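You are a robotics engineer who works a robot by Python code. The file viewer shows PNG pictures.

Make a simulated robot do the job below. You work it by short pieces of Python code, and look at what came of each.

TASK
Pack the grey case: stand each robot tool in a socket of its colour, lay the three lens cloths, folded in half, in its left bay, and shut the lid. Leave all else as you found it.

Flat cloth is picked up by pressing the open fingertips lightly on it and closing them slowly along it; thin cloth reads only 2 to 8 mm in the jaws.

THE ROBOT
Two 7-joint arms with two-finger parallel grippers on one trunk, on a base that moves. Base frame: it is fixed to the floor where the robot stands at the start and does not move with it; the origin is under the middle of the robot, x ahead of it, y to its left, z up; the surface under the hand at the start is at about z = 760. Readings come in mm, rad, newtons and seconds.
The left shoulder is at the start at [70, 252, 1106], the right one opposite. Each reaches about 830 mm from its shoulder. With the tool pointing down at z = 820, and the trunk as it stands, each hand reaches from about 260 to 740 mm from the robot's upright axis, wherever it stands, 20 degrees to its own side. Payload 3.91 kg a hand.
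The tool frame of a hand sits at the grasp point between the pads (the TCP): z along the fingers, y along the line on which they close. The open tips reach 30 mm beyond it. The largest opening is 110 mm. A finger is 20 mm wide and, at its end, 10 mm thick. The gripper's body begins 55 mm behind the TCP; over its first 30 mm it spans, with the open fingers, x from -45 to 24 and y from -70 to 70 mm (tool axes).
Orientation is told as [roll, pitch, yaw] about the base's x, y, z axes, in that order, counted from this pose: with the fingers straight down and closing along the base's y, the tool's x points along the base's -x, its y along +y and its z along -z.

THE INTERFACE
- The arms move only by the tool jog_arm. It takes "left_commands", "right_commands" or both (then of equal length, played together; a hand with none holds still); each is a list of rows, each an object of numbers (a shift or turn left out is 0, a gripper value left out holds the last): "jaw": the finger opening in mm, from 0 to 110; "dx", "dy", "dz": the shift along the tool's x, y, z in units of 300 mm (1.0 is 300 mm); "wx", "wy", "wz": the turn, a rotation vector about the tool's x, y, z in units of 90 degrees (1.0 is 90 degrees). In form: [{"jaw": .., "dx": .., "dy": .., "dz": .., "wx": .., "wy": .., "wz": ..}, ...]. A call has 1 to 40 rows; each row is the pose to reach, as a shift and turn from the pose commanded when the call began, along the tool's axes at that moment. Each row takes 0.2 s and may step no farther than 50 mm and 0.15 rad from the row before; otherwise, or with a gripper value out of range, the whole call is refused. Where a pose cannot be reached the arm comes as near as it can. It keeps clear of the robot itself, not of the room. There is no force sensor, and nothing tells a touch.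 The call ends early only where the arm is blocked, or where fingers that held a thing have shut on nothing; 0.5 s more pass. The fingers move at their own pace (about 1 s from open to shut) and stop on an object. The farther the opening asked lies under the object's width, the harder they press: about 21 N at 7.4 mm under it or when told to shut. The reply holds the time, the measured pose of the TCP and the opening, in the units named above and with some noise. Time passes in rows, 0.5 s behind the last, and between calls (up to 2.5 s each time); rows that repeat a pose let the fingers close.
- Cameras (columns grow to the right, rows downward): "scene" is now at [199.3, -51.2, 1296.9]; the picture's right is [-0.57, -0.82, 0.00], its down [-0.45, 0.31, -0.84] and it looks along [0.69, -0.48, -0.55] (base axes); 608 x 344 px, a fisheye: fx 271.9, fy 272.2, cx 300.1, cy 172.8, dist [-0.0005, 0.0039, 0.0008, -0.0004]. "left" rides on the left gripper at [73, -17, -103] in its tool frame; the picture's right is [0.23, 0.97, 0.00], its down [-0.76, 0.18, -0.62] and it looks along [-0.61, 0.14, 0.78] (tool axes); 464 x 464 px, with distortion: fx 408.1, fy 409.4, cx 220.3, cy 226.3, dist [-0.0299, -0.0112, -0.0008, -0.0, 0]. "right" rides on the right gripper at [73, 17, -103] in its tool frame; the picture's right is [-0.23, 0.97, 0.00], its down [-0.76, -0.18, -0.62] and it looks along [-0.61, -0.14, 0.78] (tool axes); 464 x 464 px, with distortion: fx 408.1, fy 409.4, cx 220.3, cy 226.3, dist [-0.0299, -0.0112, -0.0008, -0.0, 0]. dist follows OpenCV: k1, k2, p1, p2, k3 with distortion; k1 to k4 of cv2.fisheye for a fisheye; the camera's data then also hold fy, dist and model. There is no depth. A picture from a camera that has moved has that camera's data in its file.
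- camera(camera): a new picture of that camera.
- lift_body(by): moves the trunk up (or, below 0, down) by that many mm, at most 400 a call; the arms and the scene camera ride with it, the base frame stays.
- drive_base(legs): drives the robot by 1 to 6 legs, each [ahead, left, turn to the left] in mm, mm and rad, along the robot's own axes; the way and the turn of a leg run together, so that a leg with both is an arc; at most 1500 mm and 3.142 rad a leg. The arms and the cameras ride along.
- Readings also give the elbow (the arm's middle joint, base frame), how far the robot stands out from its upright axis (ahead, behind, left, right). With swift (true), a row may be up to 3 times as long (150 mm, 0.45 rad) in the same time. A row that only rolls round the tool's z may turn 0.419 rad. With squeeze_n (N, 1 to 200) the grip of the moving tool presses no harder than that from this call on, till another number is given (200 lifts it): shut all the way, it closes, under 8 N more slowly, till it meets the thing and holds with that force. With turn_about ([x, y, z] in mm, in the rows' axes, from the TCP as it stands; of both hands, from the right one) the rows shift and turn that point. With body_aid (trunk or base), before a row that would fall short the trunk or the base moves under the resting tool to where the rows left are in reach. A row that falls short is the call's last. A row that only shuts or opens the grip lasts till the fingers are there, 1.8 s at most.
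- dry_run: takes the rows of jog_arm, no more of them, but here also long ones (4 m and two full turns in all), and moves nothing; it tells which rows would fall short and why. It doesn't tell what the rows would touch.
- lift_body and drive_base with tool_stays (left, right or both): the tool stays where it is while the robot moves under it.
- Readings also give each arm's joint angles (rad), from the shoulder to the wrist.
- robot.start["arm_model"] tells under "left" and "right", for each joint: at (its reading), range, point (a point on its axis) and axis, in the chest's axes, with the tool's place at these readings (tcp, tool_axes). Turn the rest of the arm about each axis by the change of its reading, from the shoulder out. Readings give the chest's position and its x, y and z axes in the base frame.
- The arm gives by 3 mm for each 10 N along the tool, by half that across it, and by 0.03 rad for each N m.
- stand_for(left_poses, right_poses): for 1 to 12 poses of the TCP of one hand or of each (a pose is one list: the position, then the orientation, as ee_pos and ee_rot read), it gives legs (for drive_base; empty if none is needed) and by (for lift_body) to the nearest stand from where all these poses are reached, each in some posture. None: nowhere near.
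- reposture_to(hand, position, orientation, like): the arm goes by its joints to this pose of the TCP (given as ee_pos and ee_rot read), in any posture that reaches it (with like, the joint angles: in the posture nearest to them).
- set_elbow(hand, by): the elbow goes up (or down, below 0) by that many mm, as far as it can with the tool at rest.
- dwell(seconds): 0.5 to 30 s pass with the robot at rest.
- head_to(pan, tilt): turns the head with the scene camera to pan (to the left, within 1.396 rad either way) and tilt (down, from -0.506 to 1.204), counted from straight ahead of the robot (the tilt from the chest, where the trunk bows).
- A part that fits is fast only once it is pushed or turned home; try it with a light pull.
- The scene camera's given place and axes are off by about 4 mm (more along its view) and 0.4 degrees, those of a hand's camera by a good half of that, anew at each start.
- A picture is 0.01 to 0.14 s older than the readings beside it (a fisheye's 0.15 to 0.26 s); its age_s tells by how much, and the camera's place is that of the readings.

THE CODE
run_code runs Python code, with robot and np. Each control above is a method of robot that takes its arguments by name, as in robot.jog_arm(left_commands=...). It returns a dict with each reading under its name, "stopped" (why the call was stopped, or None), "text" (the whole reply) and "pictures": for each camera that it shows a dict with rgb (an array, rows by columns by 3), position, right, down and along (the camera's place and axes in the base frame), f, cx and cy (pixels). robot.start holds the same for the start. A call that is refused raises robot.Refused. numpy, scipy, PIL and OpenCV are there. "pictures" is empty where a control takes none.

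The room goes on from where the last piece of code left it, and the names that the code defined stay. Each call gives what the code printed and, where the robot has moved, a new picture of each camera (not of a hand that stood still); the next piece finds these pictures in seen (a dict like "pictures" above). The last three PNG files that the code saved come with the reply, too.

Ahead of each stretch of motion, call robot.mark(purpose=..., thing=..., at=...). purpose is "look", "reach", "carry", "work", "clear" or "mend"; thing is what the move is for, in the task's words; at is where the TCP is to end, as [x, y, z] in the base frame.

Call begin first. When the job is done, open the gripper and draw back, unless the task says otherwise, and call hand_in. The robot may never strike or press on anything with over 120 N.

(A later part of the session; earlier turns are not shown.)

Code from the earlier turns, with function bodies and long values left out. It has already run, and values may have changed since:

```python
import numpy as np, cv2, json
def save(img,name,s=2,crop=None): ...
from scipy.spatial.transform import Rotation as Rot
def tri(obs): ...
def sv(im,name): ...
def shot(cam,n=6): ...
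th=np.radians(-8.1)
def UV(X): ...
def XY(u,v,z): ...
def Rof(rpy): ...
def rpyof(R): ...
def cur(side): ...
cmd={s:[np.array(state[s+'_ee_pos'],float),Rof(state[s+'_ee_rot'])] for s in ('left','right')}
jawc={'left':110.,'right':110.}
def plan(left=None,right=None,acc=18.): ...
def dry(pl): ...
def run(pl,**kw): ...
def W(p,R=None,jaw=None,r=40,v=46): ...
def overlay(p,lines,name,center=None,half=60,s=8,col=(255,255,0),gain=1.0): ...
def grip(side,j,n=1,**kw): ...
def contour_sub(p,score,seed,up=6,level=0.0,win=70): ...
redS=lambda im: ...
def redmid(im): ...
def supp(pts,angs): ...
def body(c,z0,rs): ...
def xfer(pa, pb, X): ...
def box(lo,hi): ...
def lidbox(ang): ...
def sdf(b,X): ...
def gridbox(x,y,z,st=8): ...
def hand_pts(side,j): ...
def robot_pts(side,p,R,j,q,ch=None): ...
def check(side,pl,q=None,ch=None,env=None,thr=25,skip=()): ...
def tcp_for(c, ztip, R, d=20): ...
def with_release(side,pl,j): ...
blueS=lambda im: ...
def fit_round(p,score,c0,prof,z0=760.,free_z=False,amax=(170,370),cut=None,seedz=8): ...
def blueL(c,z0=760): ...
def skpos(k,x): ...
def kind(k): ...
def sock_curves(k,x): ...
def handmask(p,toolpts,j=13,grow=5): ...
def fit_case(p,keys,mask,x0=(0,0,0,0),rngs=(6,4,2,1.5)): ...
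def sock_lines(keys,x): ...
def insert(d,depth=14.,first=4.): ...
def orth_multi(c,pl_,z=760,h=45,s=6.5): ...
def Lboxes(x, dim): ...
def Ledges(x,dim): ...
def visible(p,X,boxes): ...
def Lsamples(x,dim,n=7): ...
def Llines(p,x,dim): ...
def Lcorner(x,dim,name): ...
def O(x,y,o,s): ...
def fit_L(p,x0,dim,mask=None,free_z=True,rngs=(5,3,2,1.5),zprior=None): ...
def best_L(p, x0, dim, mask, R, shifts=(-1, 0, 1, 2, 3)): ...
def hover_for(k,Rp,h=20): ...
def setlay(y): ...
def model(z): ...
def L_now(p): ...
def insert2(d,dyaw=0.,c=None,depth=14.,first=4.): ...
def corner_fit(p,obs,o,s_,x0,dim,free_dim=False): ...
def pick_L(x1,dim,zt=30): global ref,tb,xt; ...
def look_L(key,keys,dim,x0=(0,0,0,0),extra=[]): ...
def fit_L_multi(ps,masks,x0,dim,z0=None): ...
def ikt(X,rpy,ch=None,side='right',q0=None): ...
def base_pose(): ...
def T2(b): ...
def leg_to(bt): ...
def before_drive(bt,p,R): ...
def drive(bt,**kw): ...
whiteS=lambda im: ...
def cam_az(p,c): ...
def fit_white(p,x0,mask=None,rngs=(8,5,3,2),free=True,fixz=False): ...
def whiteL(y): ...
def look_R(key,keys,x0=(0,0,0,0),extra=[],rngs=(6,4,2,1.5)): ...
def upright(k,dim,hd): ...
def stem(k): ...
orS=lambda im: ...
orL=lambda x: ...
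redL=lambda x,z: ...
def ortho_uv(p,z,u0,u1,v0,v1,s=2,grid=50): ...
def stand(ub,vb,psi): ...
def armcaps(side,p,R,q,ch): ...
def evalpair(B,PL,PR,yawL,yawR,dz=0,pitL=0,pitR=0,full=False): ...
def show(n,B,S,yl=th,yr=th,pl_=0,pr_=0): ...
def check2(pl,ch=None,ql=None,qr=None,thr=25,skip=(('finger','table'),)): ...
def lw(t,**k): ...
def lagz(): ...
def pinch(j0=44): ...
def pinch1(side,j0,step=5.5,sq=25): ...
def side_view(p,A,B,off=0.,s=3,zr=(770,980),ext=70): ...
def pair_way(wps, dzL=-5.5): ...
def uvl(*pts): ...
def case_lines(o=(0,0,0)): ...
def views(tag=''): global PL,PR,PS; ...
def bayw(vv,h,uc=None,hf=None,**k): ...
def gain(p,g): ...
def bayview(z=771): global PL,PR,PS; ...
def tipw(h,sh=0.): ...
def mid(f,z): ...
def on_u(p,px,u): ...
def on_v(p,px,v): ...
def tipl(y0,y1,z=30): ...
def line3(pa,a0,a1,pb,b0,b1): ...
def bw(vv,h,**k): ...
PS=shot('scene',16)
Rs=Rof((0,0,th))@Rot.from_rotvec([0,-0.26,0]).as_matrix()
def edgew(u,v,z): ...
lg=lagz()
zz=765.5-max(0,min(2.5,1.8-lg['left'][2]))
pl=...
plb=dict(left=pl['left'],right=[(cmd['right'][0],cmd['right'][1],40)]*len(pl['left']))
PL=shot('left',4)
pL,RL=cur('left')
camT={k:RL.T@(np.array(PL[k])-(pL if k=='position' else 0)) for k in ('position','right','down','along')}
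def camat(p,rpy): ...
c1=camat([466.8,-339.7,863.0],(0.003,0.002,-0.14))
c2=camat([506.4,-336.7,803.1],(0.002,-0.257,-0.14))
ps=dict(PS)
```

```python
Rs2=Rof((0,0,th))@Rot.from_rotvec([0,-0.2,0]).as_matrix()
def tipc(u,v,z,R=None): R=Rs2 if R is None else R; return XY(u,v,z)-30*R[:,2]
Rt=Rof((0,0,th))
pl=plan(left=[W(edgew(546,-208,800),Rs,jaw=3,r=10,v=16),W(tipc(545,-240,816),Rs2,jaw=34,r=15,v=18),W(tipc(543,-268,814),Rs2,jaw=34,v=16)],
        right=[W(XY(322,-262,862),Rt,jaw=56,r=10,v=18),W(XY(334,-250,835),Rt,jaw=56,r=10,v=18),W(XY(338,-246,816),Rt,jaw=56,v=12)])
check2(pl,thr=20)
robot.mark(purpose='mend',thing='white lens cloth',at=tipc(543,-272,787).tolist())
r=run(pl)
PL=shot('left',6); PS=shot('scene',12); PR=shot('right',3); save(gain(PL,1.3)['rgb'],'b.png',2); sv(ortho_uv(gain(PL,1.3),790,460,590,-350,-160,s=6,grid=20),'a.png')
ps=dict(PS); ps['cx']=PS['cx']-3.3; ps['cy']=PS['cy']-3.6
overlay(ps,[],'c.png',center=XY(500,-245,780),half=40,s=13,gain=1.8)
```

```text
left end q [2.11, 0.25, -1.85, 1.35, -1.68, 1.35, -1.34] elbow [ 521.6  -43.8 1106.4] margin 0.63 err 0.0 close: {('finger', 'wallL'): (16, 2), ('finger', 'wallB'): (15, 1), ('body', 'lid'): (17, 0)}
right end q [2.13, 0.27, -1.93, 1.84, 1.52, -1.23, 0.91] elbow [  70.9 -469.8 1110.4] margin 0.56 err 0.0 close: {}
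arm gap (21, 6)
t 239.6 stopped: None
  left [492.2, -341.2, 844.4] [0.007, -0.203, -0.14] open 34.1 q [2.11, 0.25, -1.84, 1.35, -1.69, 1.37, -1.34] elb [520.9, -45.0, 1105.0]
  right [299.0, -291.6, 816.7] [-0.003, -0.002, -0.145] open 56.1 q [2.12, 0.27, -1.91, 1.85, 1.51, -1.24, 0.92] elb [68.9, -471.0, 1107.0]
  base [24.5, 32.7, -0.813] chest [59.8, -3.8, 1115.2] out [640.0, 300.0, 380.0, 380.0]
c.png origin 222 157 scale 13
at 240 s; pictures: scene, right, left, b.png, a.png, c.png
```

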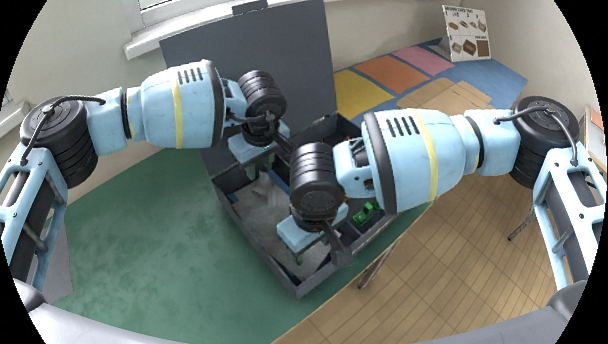

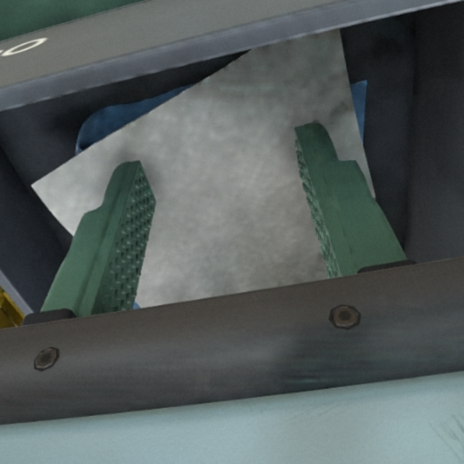

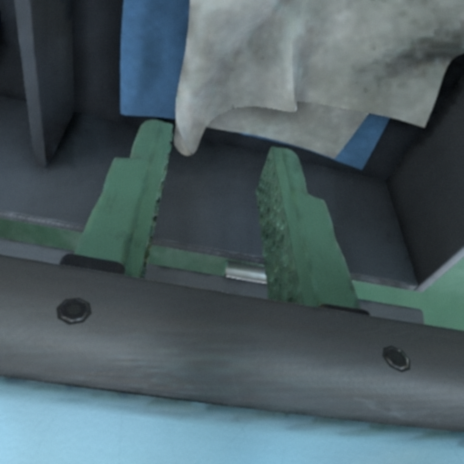

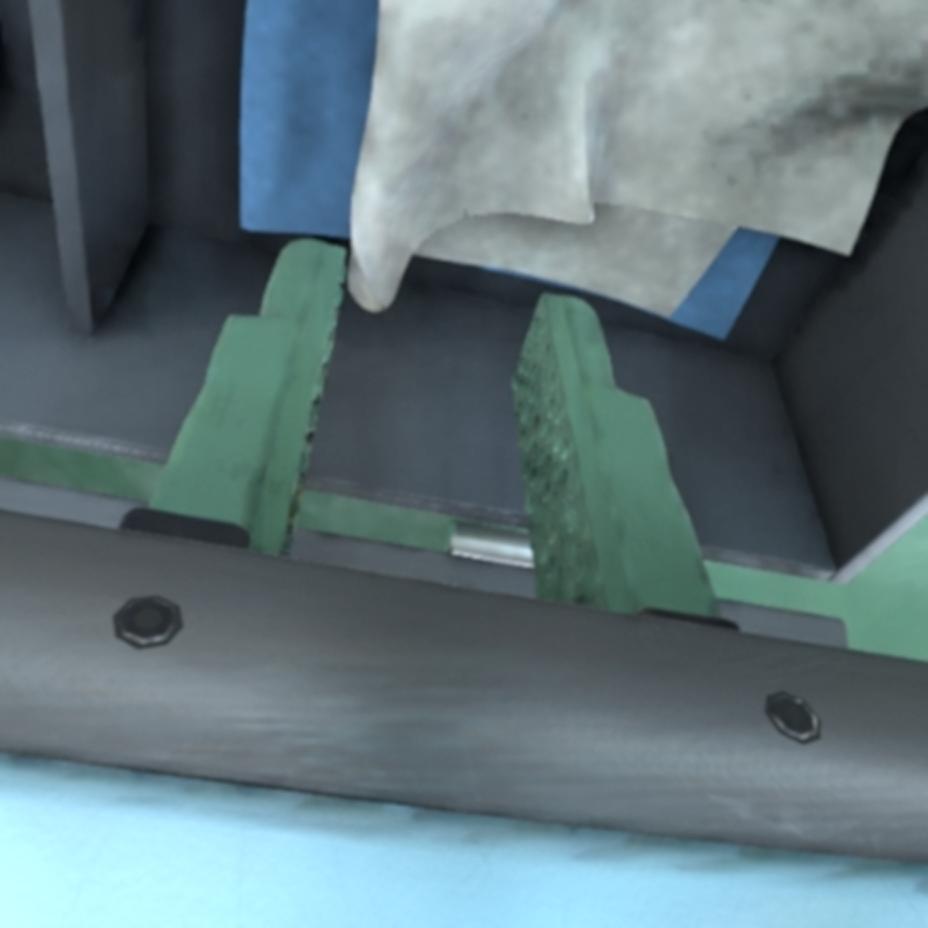

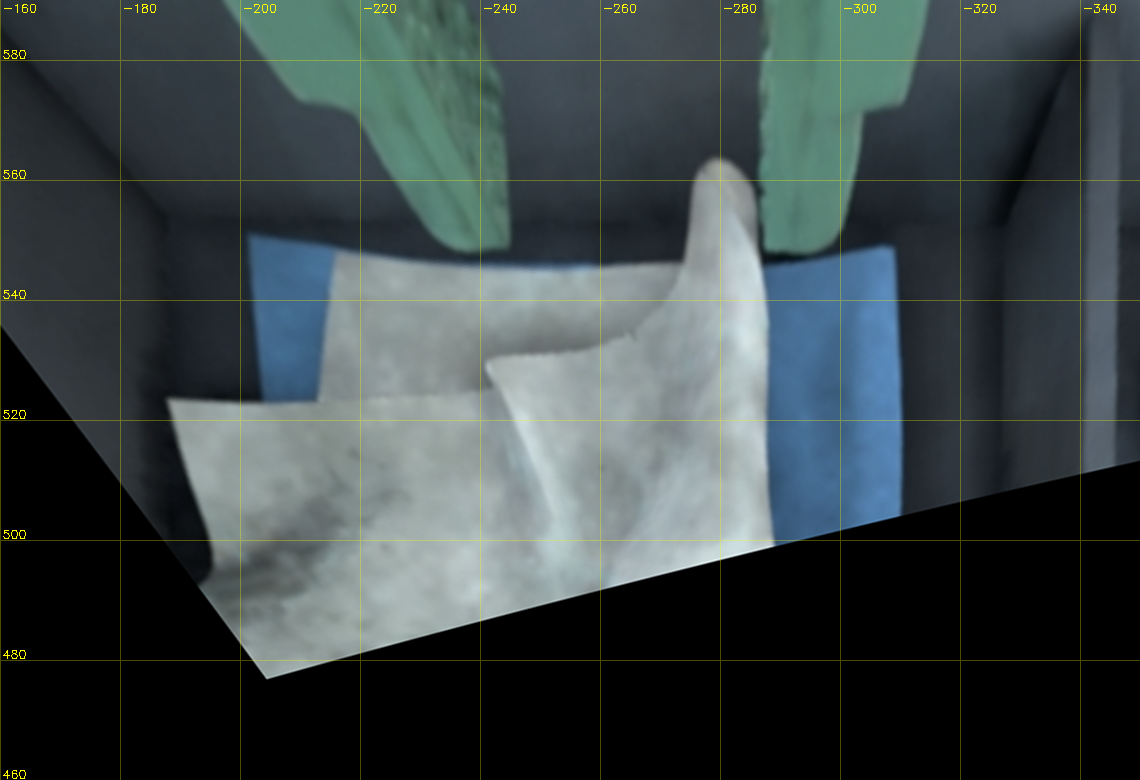

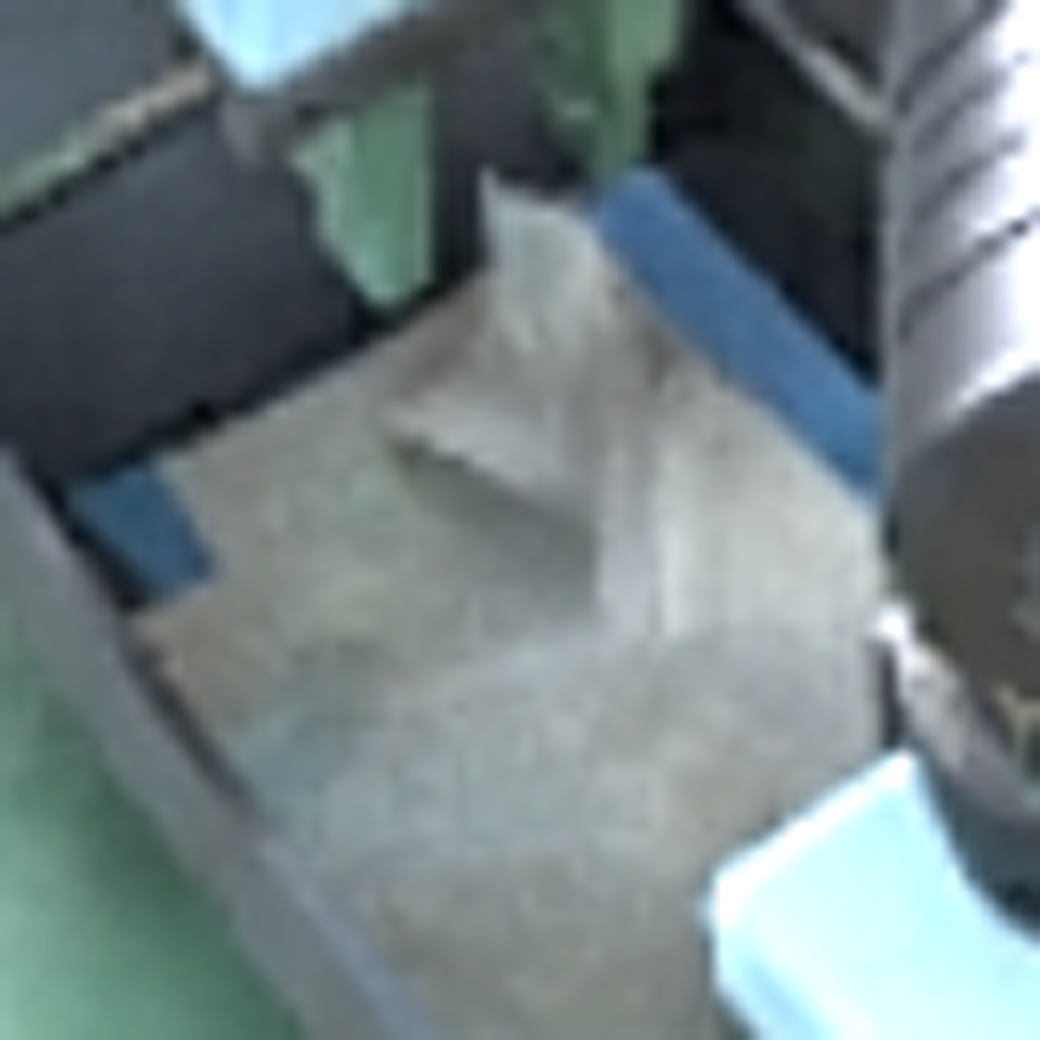

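```python
def sp(x,y): return (x/13+221.5,y/13+156.5)
for nm,a,b in (('blue fold corner',(121,115),sp(645,172)),('blue free corner',(361,169),sp(65,490)),('white bottom corner',(336,159),sp(160,462)),('top corner',(425,127),sp(128,625)),('Q',(187.5,155),sp(487,178)),('peak',(296,110),sp(385,412))):
    X,e=tri([(PL,a),(ps,b)]); print(nm,UV(X),e)
print('crest',line3(PL,(180,115),(180,75),ps,sp(520,195),sp(585,215)))
print('crest2',line3(PL,(184,50),(190,0),ps,sp(640,305),sp(860,495)))
```

```text
blue fold corner [ 560.4 -310.9  774.5] [array([ 0.2, -1.3]), array([-0.1, -0.2])]
blue free corner [ 568.8 -187.5  766.5] [array([-0. ,  0.1]), array([0., 0.])]
white bottom corner [ 563.  -204.5  768.7] [array([ 0.5, -1.9]), array([-0.2, -0.4])]
top corner [ 528.8 -180.   778.4] [array([ 0.5, -2.2]), array([-0.3, -0.3])]
Q [ 561.3 -278.8  793.1] [array([-0.4,  1.5]), array([0.1, 0.3])]
peak [ 534.1 -238.6  783.8] [array([-0.2,  2.1]), array([0.2, 0.3])]
crest [array([ 533.6, -285.1,  803.6]), array([ 510. , -287.4,  817.2])]
crest2 [array([ 518.4, -287.9,  785.6]), array([ 499.9, -288.8,  787.8])]
at 240 s; pictures: none, as the robot has not moved
```

```python
pl=plan(left=[W(tipc(547,-281,804),Rs2,jaw=26,r=6,v=12),W(tipc(547,-281,781),Rs2,jaw=26,v=9)],
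        right=[W(XY(338,-246,810),Rt,jaw=56,r=2,v=8),W(XY(338,-246,802.5),Rt,jaw=56,v=5)])
check2(pl,thr=20)
d0={'left':np.zeros(3),'right':np.zeros(3)}
r=run(pl); print(lagz())
PL=shot('left',6); save(gain(PL,1.3)['rgb'],'b.png',2)
```

```text
left end q [2.04, 0.2, -1.86, 1.24, -1.71, 1.31, -1.38] elbow [ 510.2  -57.5 1083.7] margin 0.6 err 0.0 close: {('body', 'lid'): (20, 6)}
right end q [2.09, 0.26, -1.93, 1.83, 1.49, -1.23, 0.91] elbow [  71.5 -469.6 1098.6] margin 0.64 err 0.0 close: {}
arm gap (23, 0)
t 241.4 stopped: None
  left [494.6, -354.4, 810.8] [0.007, -0.203, -0.14] open 26.0 q [2.04, 0.19, -1.86, 1.23, -1.72, 1.32, -1.38] elb [508.2, -59.3, 1084.0]
  right [298.7, -291.9, 804.2] [-0.007, -0.004, -0.145] open 56.1 q [2.1, 0.26, -1.94, 1.84, 1.49, -1.22, 0.92] elb [71.0, -468.9, 1102.9]
  base [24.5, 32.7, -0.813] chest [59.5, -3.5, 1116.7] out [650.0, 300.0, 360.0, 380.0]
{'left': [-1.4, 0.0, 0.4], 'right': [-1.3, -0.7, 1.7]}
at 241 s; pictures: scene, right, left, b.png
```

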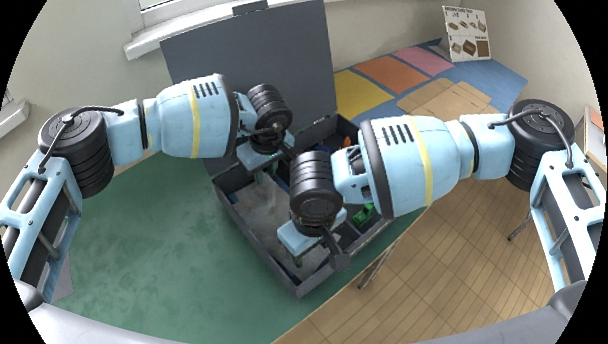

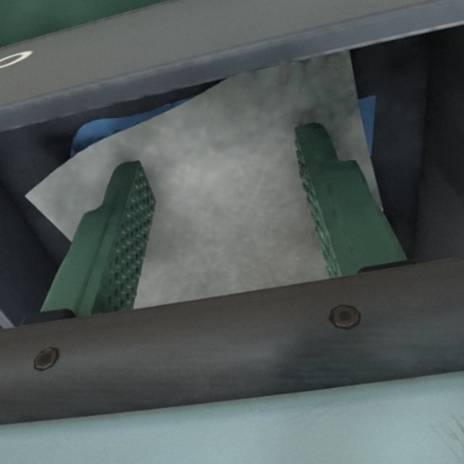

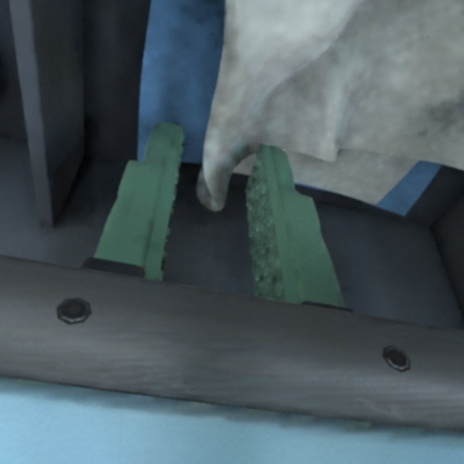

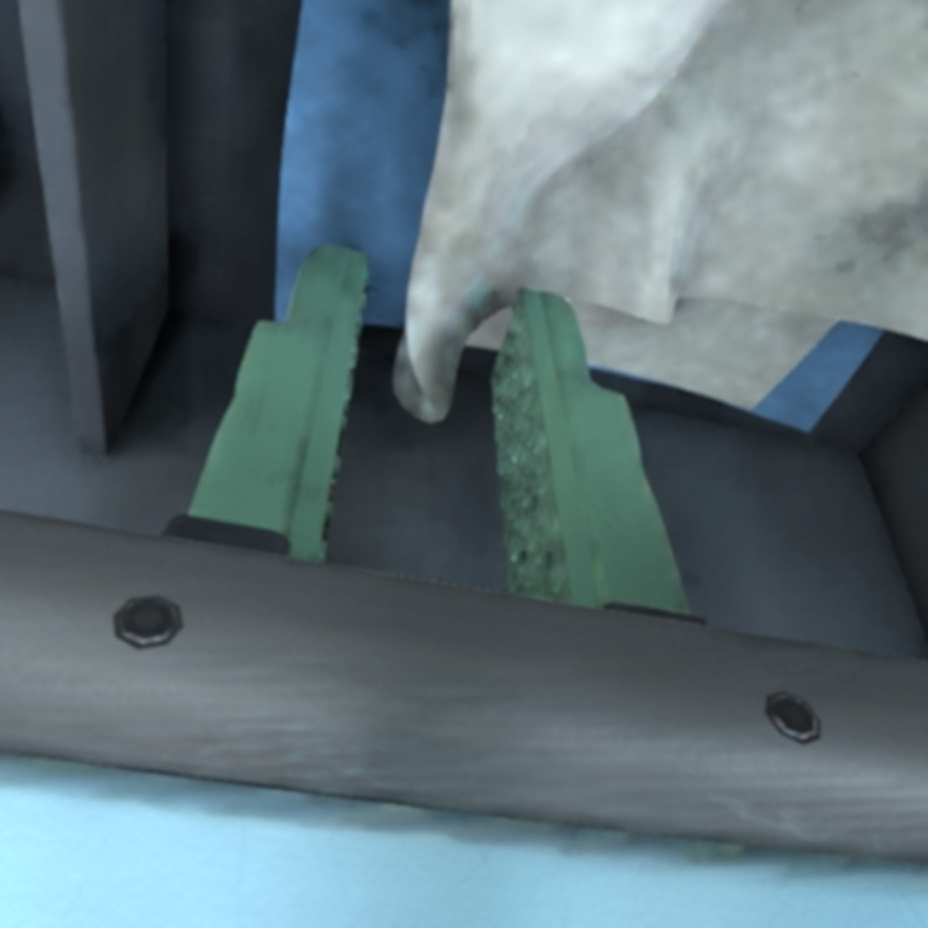

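```python
r=grip('left',0,squeeze_n=15)
robot.mark(purpose='mend',thing='white lens cloth',at=tipc(549,-312,778).tolist())
pl=plan(left=[W(tipc(549,-288,806),Rs2,jaw=0,r=10,v=10),W(tipc(550,-306,796),Rs2,jaw=0,v=8)])
r=run(pl)
PL=shot('left',6); PS=shot('scene',12); save(gain(PL,1.3)['rgb'],'b.png',2); sv(ortho_uv(gain(PL,1.3),769,460,590,-350,-160,s=6,grid=20),'a.png')
ps=dict(PS); ps['cx']=PS['cx']-3.3; ps['cy']=PS['cy']-3.6
overlay(ps,[],'c.png',center=XY(500,-245,780),half=40,s=13,gain=1.8)
```

```text
t 242.9 stopped: None
  left [494.3, -354.4, 811.3] [0.005, -0.204, -0.14] open 2.2 q [2.04, 0.19, -1.86, 1.23, -1.72, 1.32, -1.38] elb [509.2, -59.0, 1084.0]
  base [24.5, 32.7, -0.813] chest [59.5, -3.5, 1116.7] out [650.0, 300.0, 360.0, 380.0]
t 244.4 stopped: None
  left [493.3, -379.8, 825.3] [0.007, -0.204, -0.14] open 2.2 q [2.04, 0.12, -1.84, 1.1, -1.69, 1.34, -1.44] elb [491.0, -78.0, 1086.9]
  base [24.5, 32.7, -0.813] chest [59.5, -3.5, 1116.7] out [670.0, 300.0, 340.0, 380.0]
c.png origin 222 157 scale 13
at 244 s; pictures: scene, left, b.png, a.png, c.png
```

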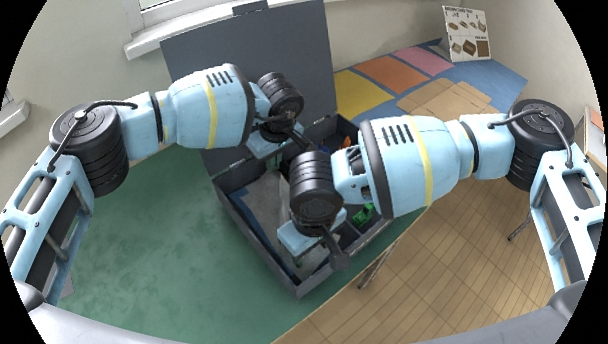

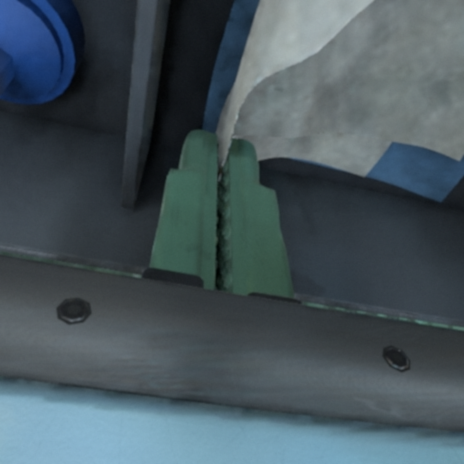

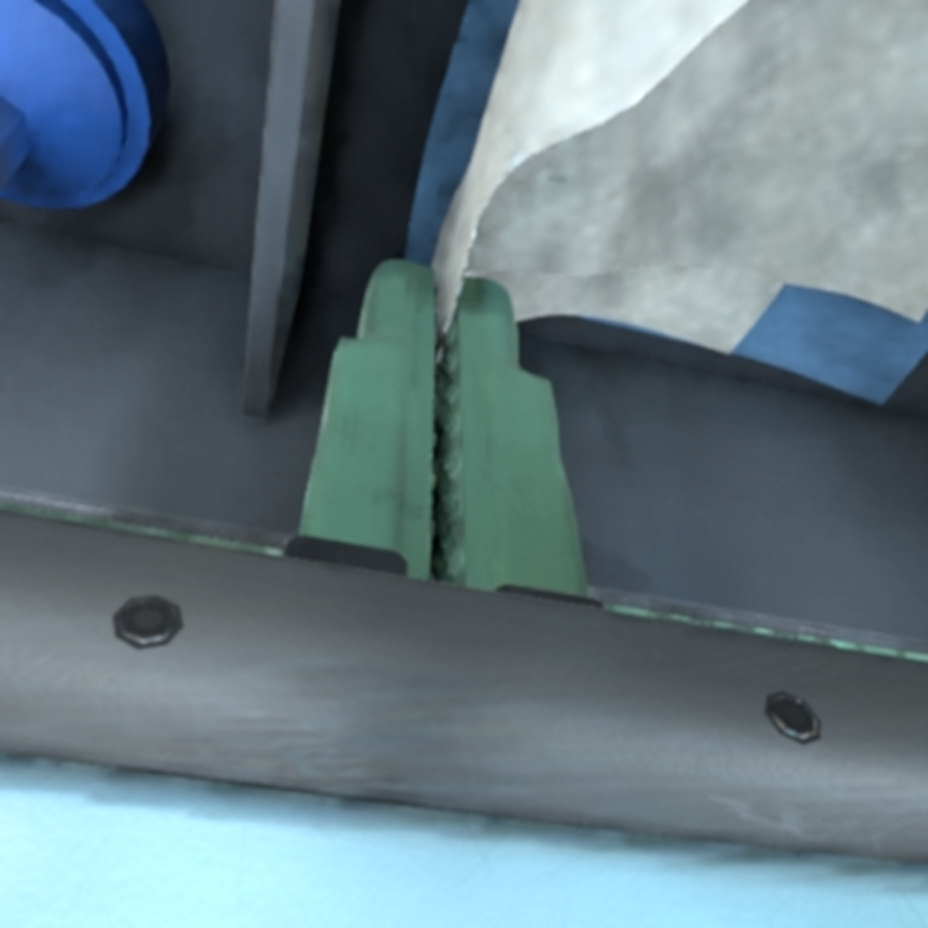

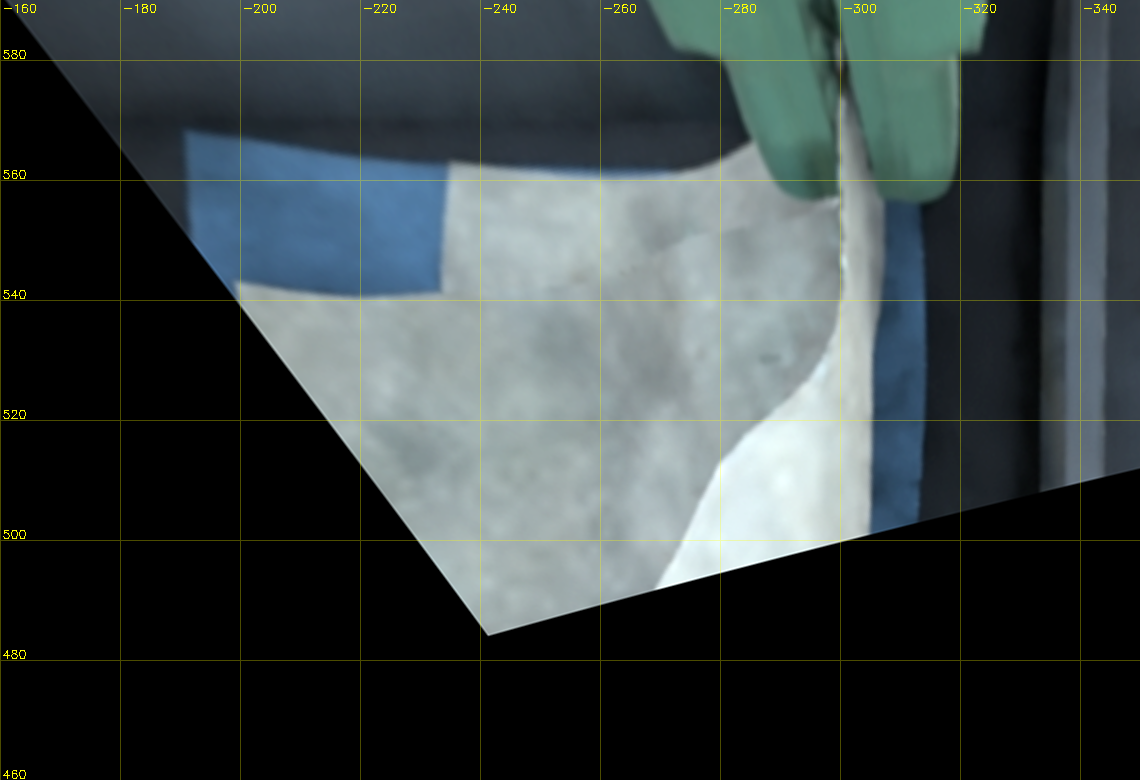

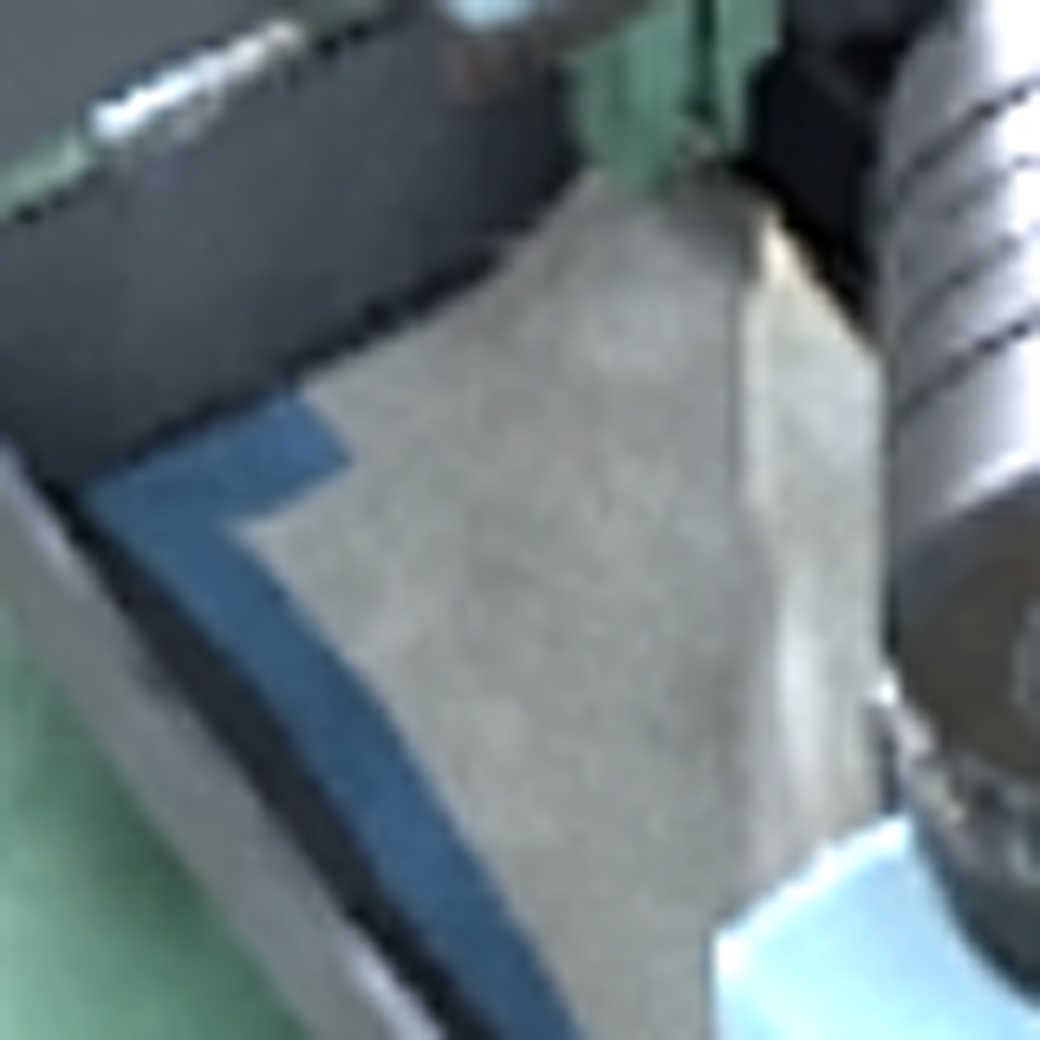

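```python
pl=plan(left=[W(tipc(549,-312,779),Rs2,jaw=0,v=8)])
r=run(pl)
def Rstroke(psi,pit=-0.38,roll=0.): return Rof((0,0,th+psi))@Rot.from_rotvec([0,pit,0]).as_matrix()@Rot.from_rotvec([roll,0,0]).as_matrix()
def two(f1,f2,z,pit=-0.38,roll=0.):
    # f1 (+v finger), f2: uv of the middle of each fingertip's near edge; z: height of finger 1's edge
    d=np.array(f1,float)-np.array(f2,float); psi=-np.arctan2(d[0],d[1]); j=np.linalg.norm(d)-10; R=Rstroke(psi,pit,roll)
    return XY(f1[0],f1[1],z)-R@np.array([10,j/2+5,30.]),R,j
p,R,j=two((551,-243),(543,-297),802); print(UV(p),rpyof(R),j)
robot.mark(purpose='mend',thing='white lens cloth',at=two((551,-243),(543,-297),768)[0].tolist())
pl0=dict(left=[(tipc(549,-309,779.5),Rs2,12.),(tipc(549,-306,780),Rs2,18.)],right=[(cmd['right'][0],Rt,56.)]*2)
sav={k:list(v) for k,v in cmd.items()}; cmd['left']=[pl0['left'][-1][0],Rs2]; jl=jawc['left']; jawc['left']=18
pl1=plan(left=[W(tipc(549,-306,808),Rs2,jaw=18,r=10,v=14),W(p,R,jaw=j,v=18)],right=[W(XY(338,-246,845),Rt,jaw=56,r=10,v=16),W(XY(305,-235,890),Rt,jaw=60,v=24)])
cmd.update(sav); jawc['left']=jl
plx={k:pl0[k]+pl1[k] for k in pl0}; check2(plx,thr=20); dry(plx)
```

```text
t 245.4 stopped: None
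  left [491.8, -385.8, 809.5] [0.007, -0.204, -0.142] open 2.2 q [2.01, 0.08, -1.84, 1.04, -1.7, 1.32, -1.46] elb [482.0, -85.0, 1076.0]
  base [24.5, 32.7, -0.813] chest [59.4, -3.4, 1116.7] out [670.0, 300.0, 330.0, 380.0]
[ 545.2 -269.7  833.6] [ 0.  -0.4 -0.3] 44.589376255824725
left end q [2.12, 0.25, -1.93, 1.43, -1.87, 1.3, -1.34] elbow [ 520.7  -44.5 1109. ] margin 0.5 err 0.0 close: {('finger', 'div'): (2, 5), ('body', 'lid'): (17, 0), ('finger', 'wallB'): (10, 9)}
right end q [2.25, 0.34, -1.83, 2.02, 1.63, -1.32, 0.99] elbow [  48.8 -478.8 1154.6] margin 0.49 err 0.0 close: {}
arm gap (28, 1)
10 rows; dry: every row is in reach
at 245 s; pictures: scene, left
```

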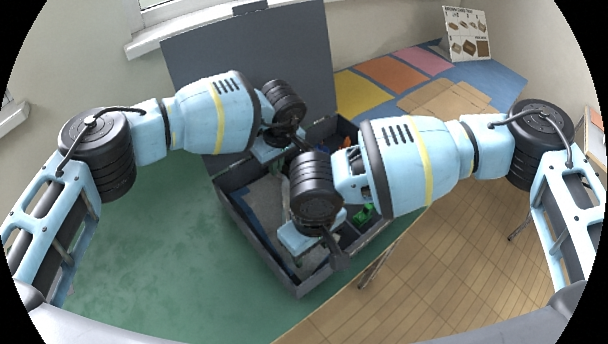

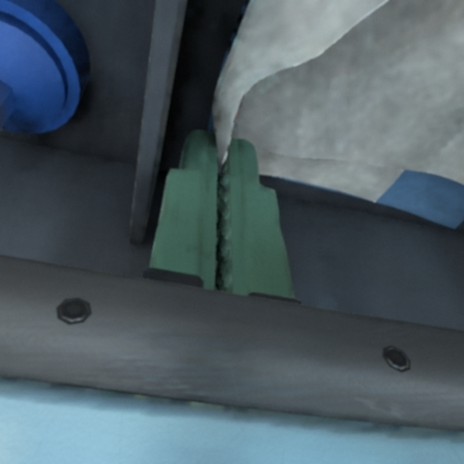

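```python
js=[12,18,18,18,18,20,27,36,44,44.6]
plx['left']=[(p_,R_,float(j_)) for (p_,R_,_),j_ in zip(plx['left'],js)]
check2(plx,thr=12)
r=run(plx)
PL=shot('left',6); PS=shot('scene',12); PR=shot('right',4); save(gain(PL,1.3)['rgb'],'b.png',2); sv(ortho_uv(gain(PL,1.3),769,460,590,-350,-160,s=6,grid=20),'a.png')
sv(np.hstack([ortho_uv(gain(PS,1.8),774,270,600,-360,-150,s=3),ortho_uv(gain(PR,1.3),774,270,600,-360,-150,s=3)]),'c.png')
```

```text
left end q [2.12, 0.25, -1.93, 1.43, -1.87, 1.3, -1.34] elbow [ 520.7  -44.5 1109. ] margin 0.5 err 0.0 close: {('finger', 'div'): (4, 0), ('finger', 'wallB'): (10, 9)}
right end q [2.25, 0.34, -1.83, 2.02, 1.63, -1.32, 0.99] elbow [  48.8 -478.8 1154.6] margin 0.49 err 0.0 close: {}
arm gap (28, 1)
t 247.8 stopped: None
  left [500.4, -343.7, 834.5] [0.002, -0.377, -0.291] open 43.7 q [2.14, 0.25, -1.94, 1.44, -1.86, 1.29, -1.34] elb [520.1, -46.0, 1112.1]
  right [267.3, -276.5, 890.4] [-0.004, -0.005, -0.136] open 60.1 q [2.26, 0.34, -1.83, 2.04, 1.63, -1.32, 0.99] elb [46.9, -479.7, 1153.9]
  base [24.5, 32.7, -0.813] chest [59.6, -4.0, 1114.8] out [640.0, 300.0, 380.0, 400.0]
at 248 s; pictures: scene, right, left, b.png, a.png, c.png
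```

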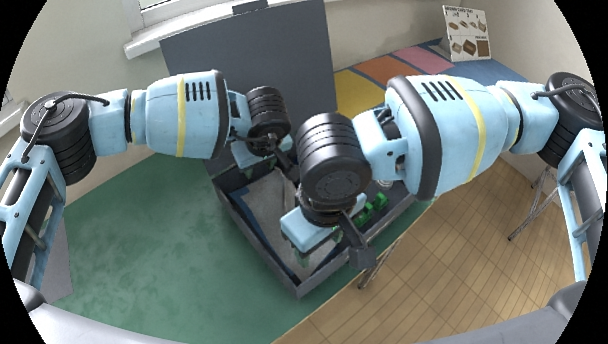

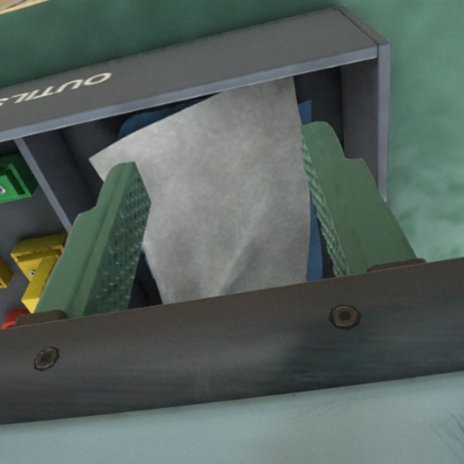

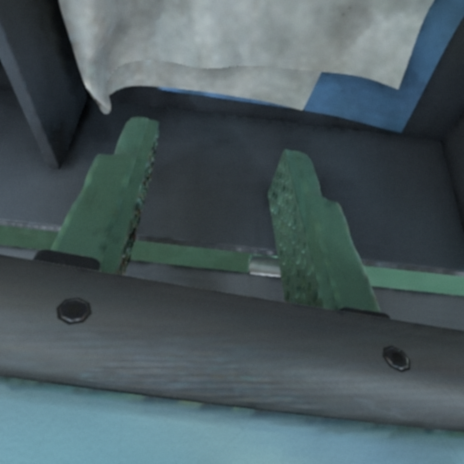

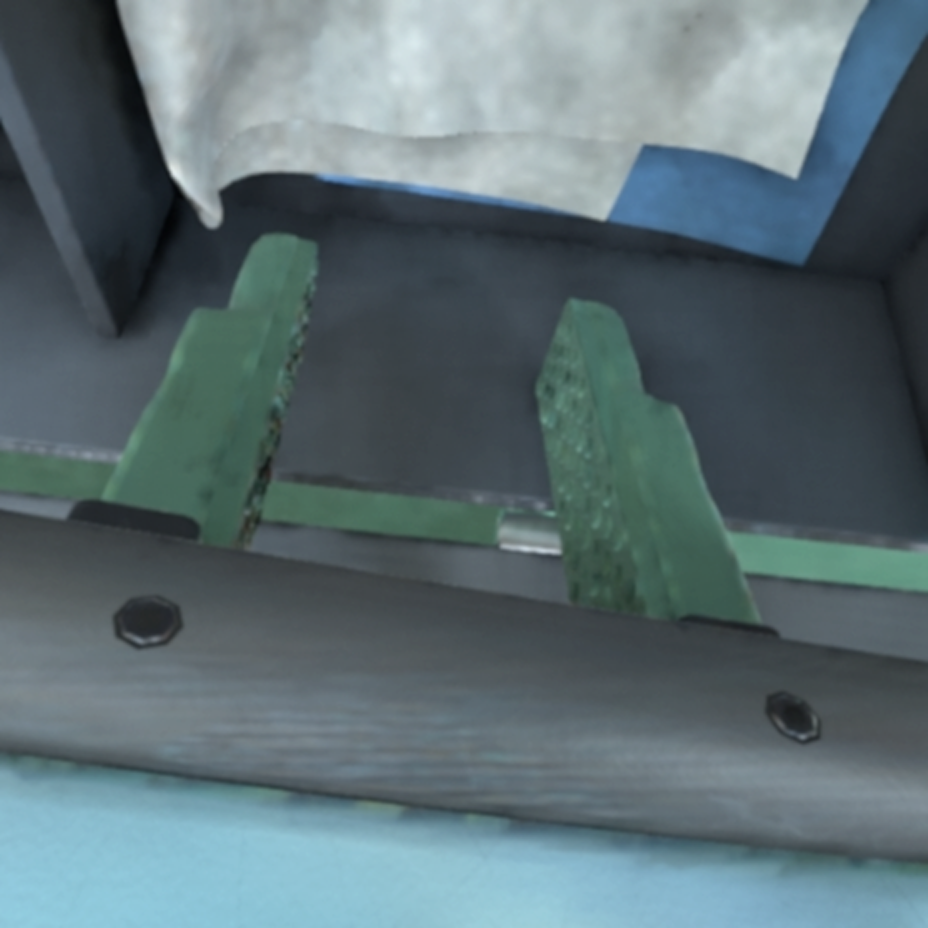

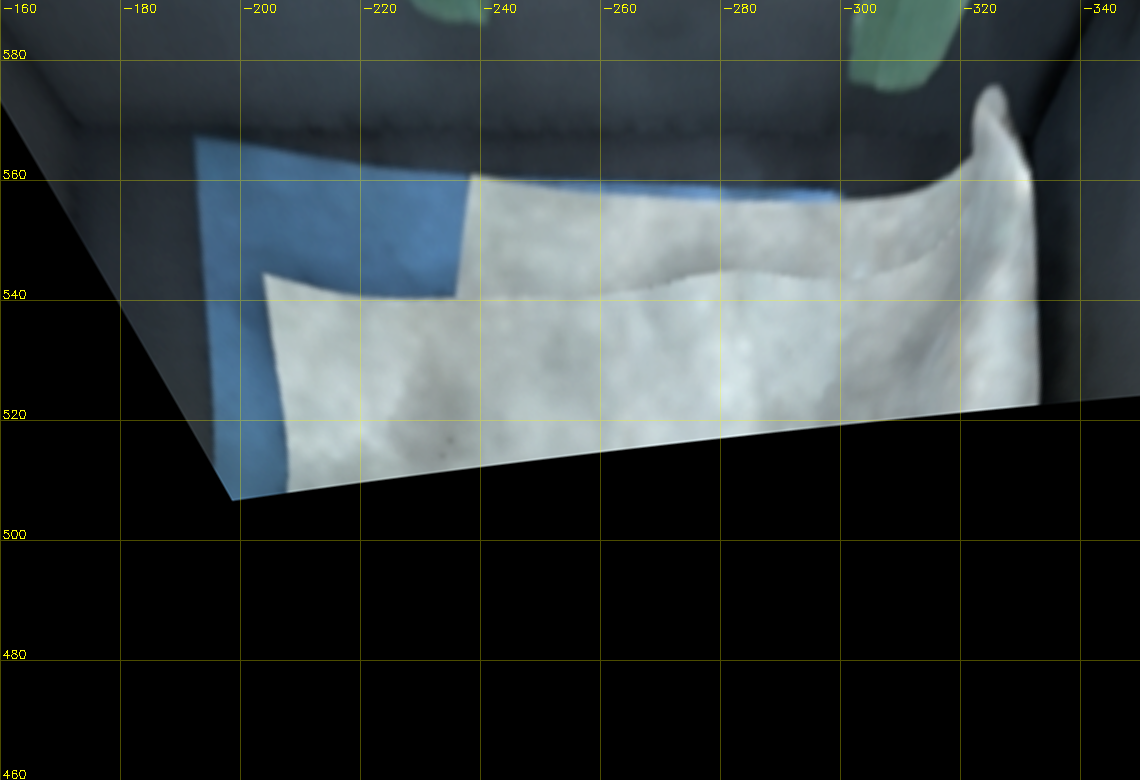

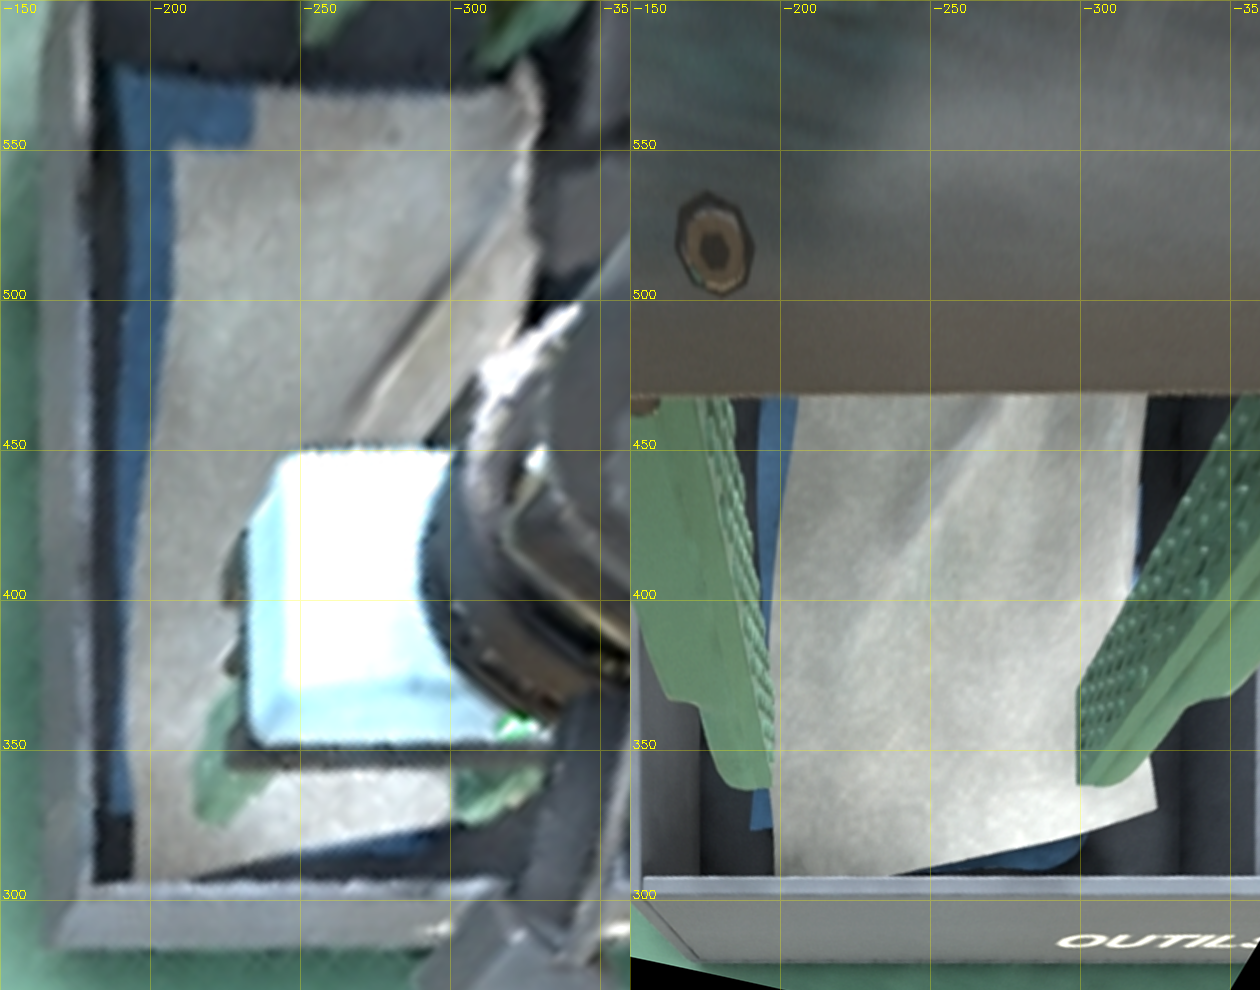

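```python
f1=np.array((550,-247.)); f2=np.array((539,-289.)); ro=0.025
p,R,j=two(f1,f2,780,roll=ro); p2,_,_=two(f1,f2,765.5,roll=ro); print(j,rpyof(R))
pl=plan(left=[W(p,R,jaw=j,r=4,v=14),W(p2,R,jaw=j,v=6)])
S=[two(f1+[0,s],f2+[0,s],765.5,roll=ro) for s in (4,9,14,17)]+[two(f1+[0,17],f2+[0,17-s],765.5,roll=ro) for s in np.arange(4.25,35,4.25)]
full=pl['left']+S
check2(dict(left=full,right=[(cmd['right'][0],cmd['right'][1],60)]*len(full)),thr=20); dry(dict(left=full)); print([round(x[2],1) for x in S])
```

```text
33.41658669218482 [-0.  -0.4 -0.4]
left end q [2.08, 0.25, -1.97, 1.43, -1.92, 1.23, -1.3] elbow [ 521.   -44.5 1091.3] margin 0.58 err 0.0 close: {('finger', 'wallB'): (11, 17), ('body', 'lid'): (9, 5), ('body', 'wallL'): (4, 8), ('finger', 'div'): (17, 17)}
right end q [2.26, 0.34, -1.83, 2.03, 1.64, -1.32, 0.99] elbow [  48.9 -479.2 1153.8] margin 0.49 err 0.0 close: {}
arm gap (47, 0)
18 rows; dry: every row is in reach
[np.float64(33.4), np.float64(33.4), np.float64(33.4), np.float64(33.4), np.float64(37.5), np.float64(41.7), np.float64(45.8), np.float64(50.0), np.float64(54.2), np.float64(58.4), np.float64(62.6), np.float64(66.8)]
at 248 s; pictures: scene
```

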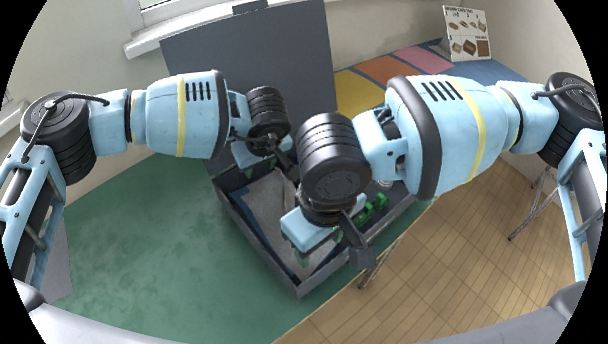

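```python
d0={'left':np.zeros(3),'right':np.zeros(3)}
r=run(pl); print(lagz())
PL=shot('left',4); save(gain(PL,1.3)['rgb'],'b.png',2)
```

```text
t 249.4 stopped: None
  left [498.0, -340.7, 799.8] [-0.018, -0.382, -0.403] open 33.5 q [2.08, 0.27, -1.97, 1.46, -1.94, 1.2, -1.39] elb [525.1, -39.0, 1094.1]
  base [24.5, 32.7, -0.813] chest [59.4, -3.7, 1114.9] out [630.0, 300.0, 390.0, 400.0]
{'left': [-1.7, -0.1, 2.2], 'right': [-1.6, -0.6, 0.1]}
at 249 s; pictures: scene, left, b.png
```

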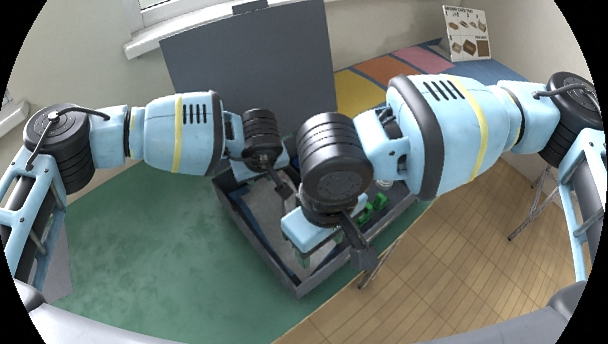

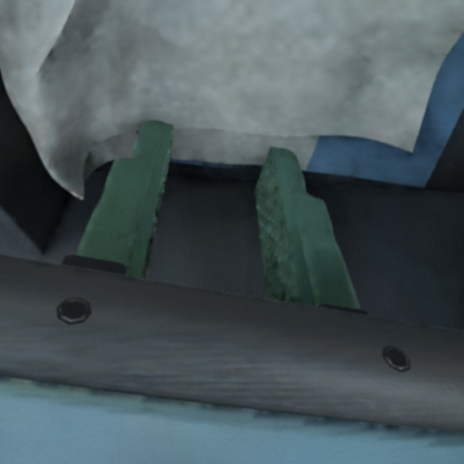

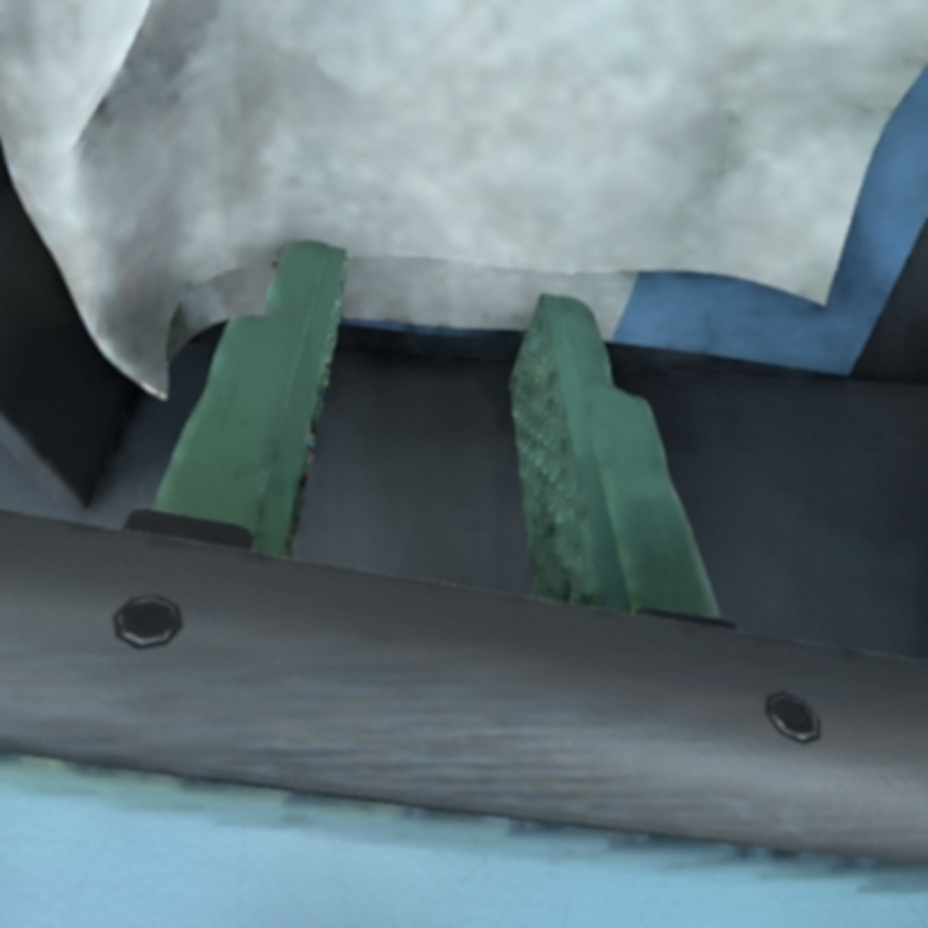

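```python
S=[two(f1+[0,s],f2+[0,s],765.5,roll=ro) for s in (4,9,13)]+[two(f1+[0,13],f2+[0,13-s],765.5,roll=ro) for s in (4.25,8.5,12.75,17)]
r=run(dict(left=S)); print(lagz())
PL=shot('left',4); save(gain(PL,1.3)['rgb'],'b.png',2); sv(ortho_uv(gain(PL,1.3),769,460,590,-350,-160,s=6,grid=20),'a.png')
```

```text
t 251.0 stopped: None
  left [499.1, -336.2, 799.8] [-0.019, -0.384, -0.333] open 49.6 q [2.08, 0.27, -1.97, 1.47, -1.94, 1.22, -1.32] elb [525.0, -39.1, 1092.8]
  base [24.5, 32.7, -0.813] chest [59.4, -3.8, 1114.8] out [630.0, 300.0, 390.0, 400.0]
{'left': [-1.1, -0.0, 2.0], 'right': [-1.5, -0.7, 0.0]}
at 251 s; pictures: scene, left, b.png, a.png
```

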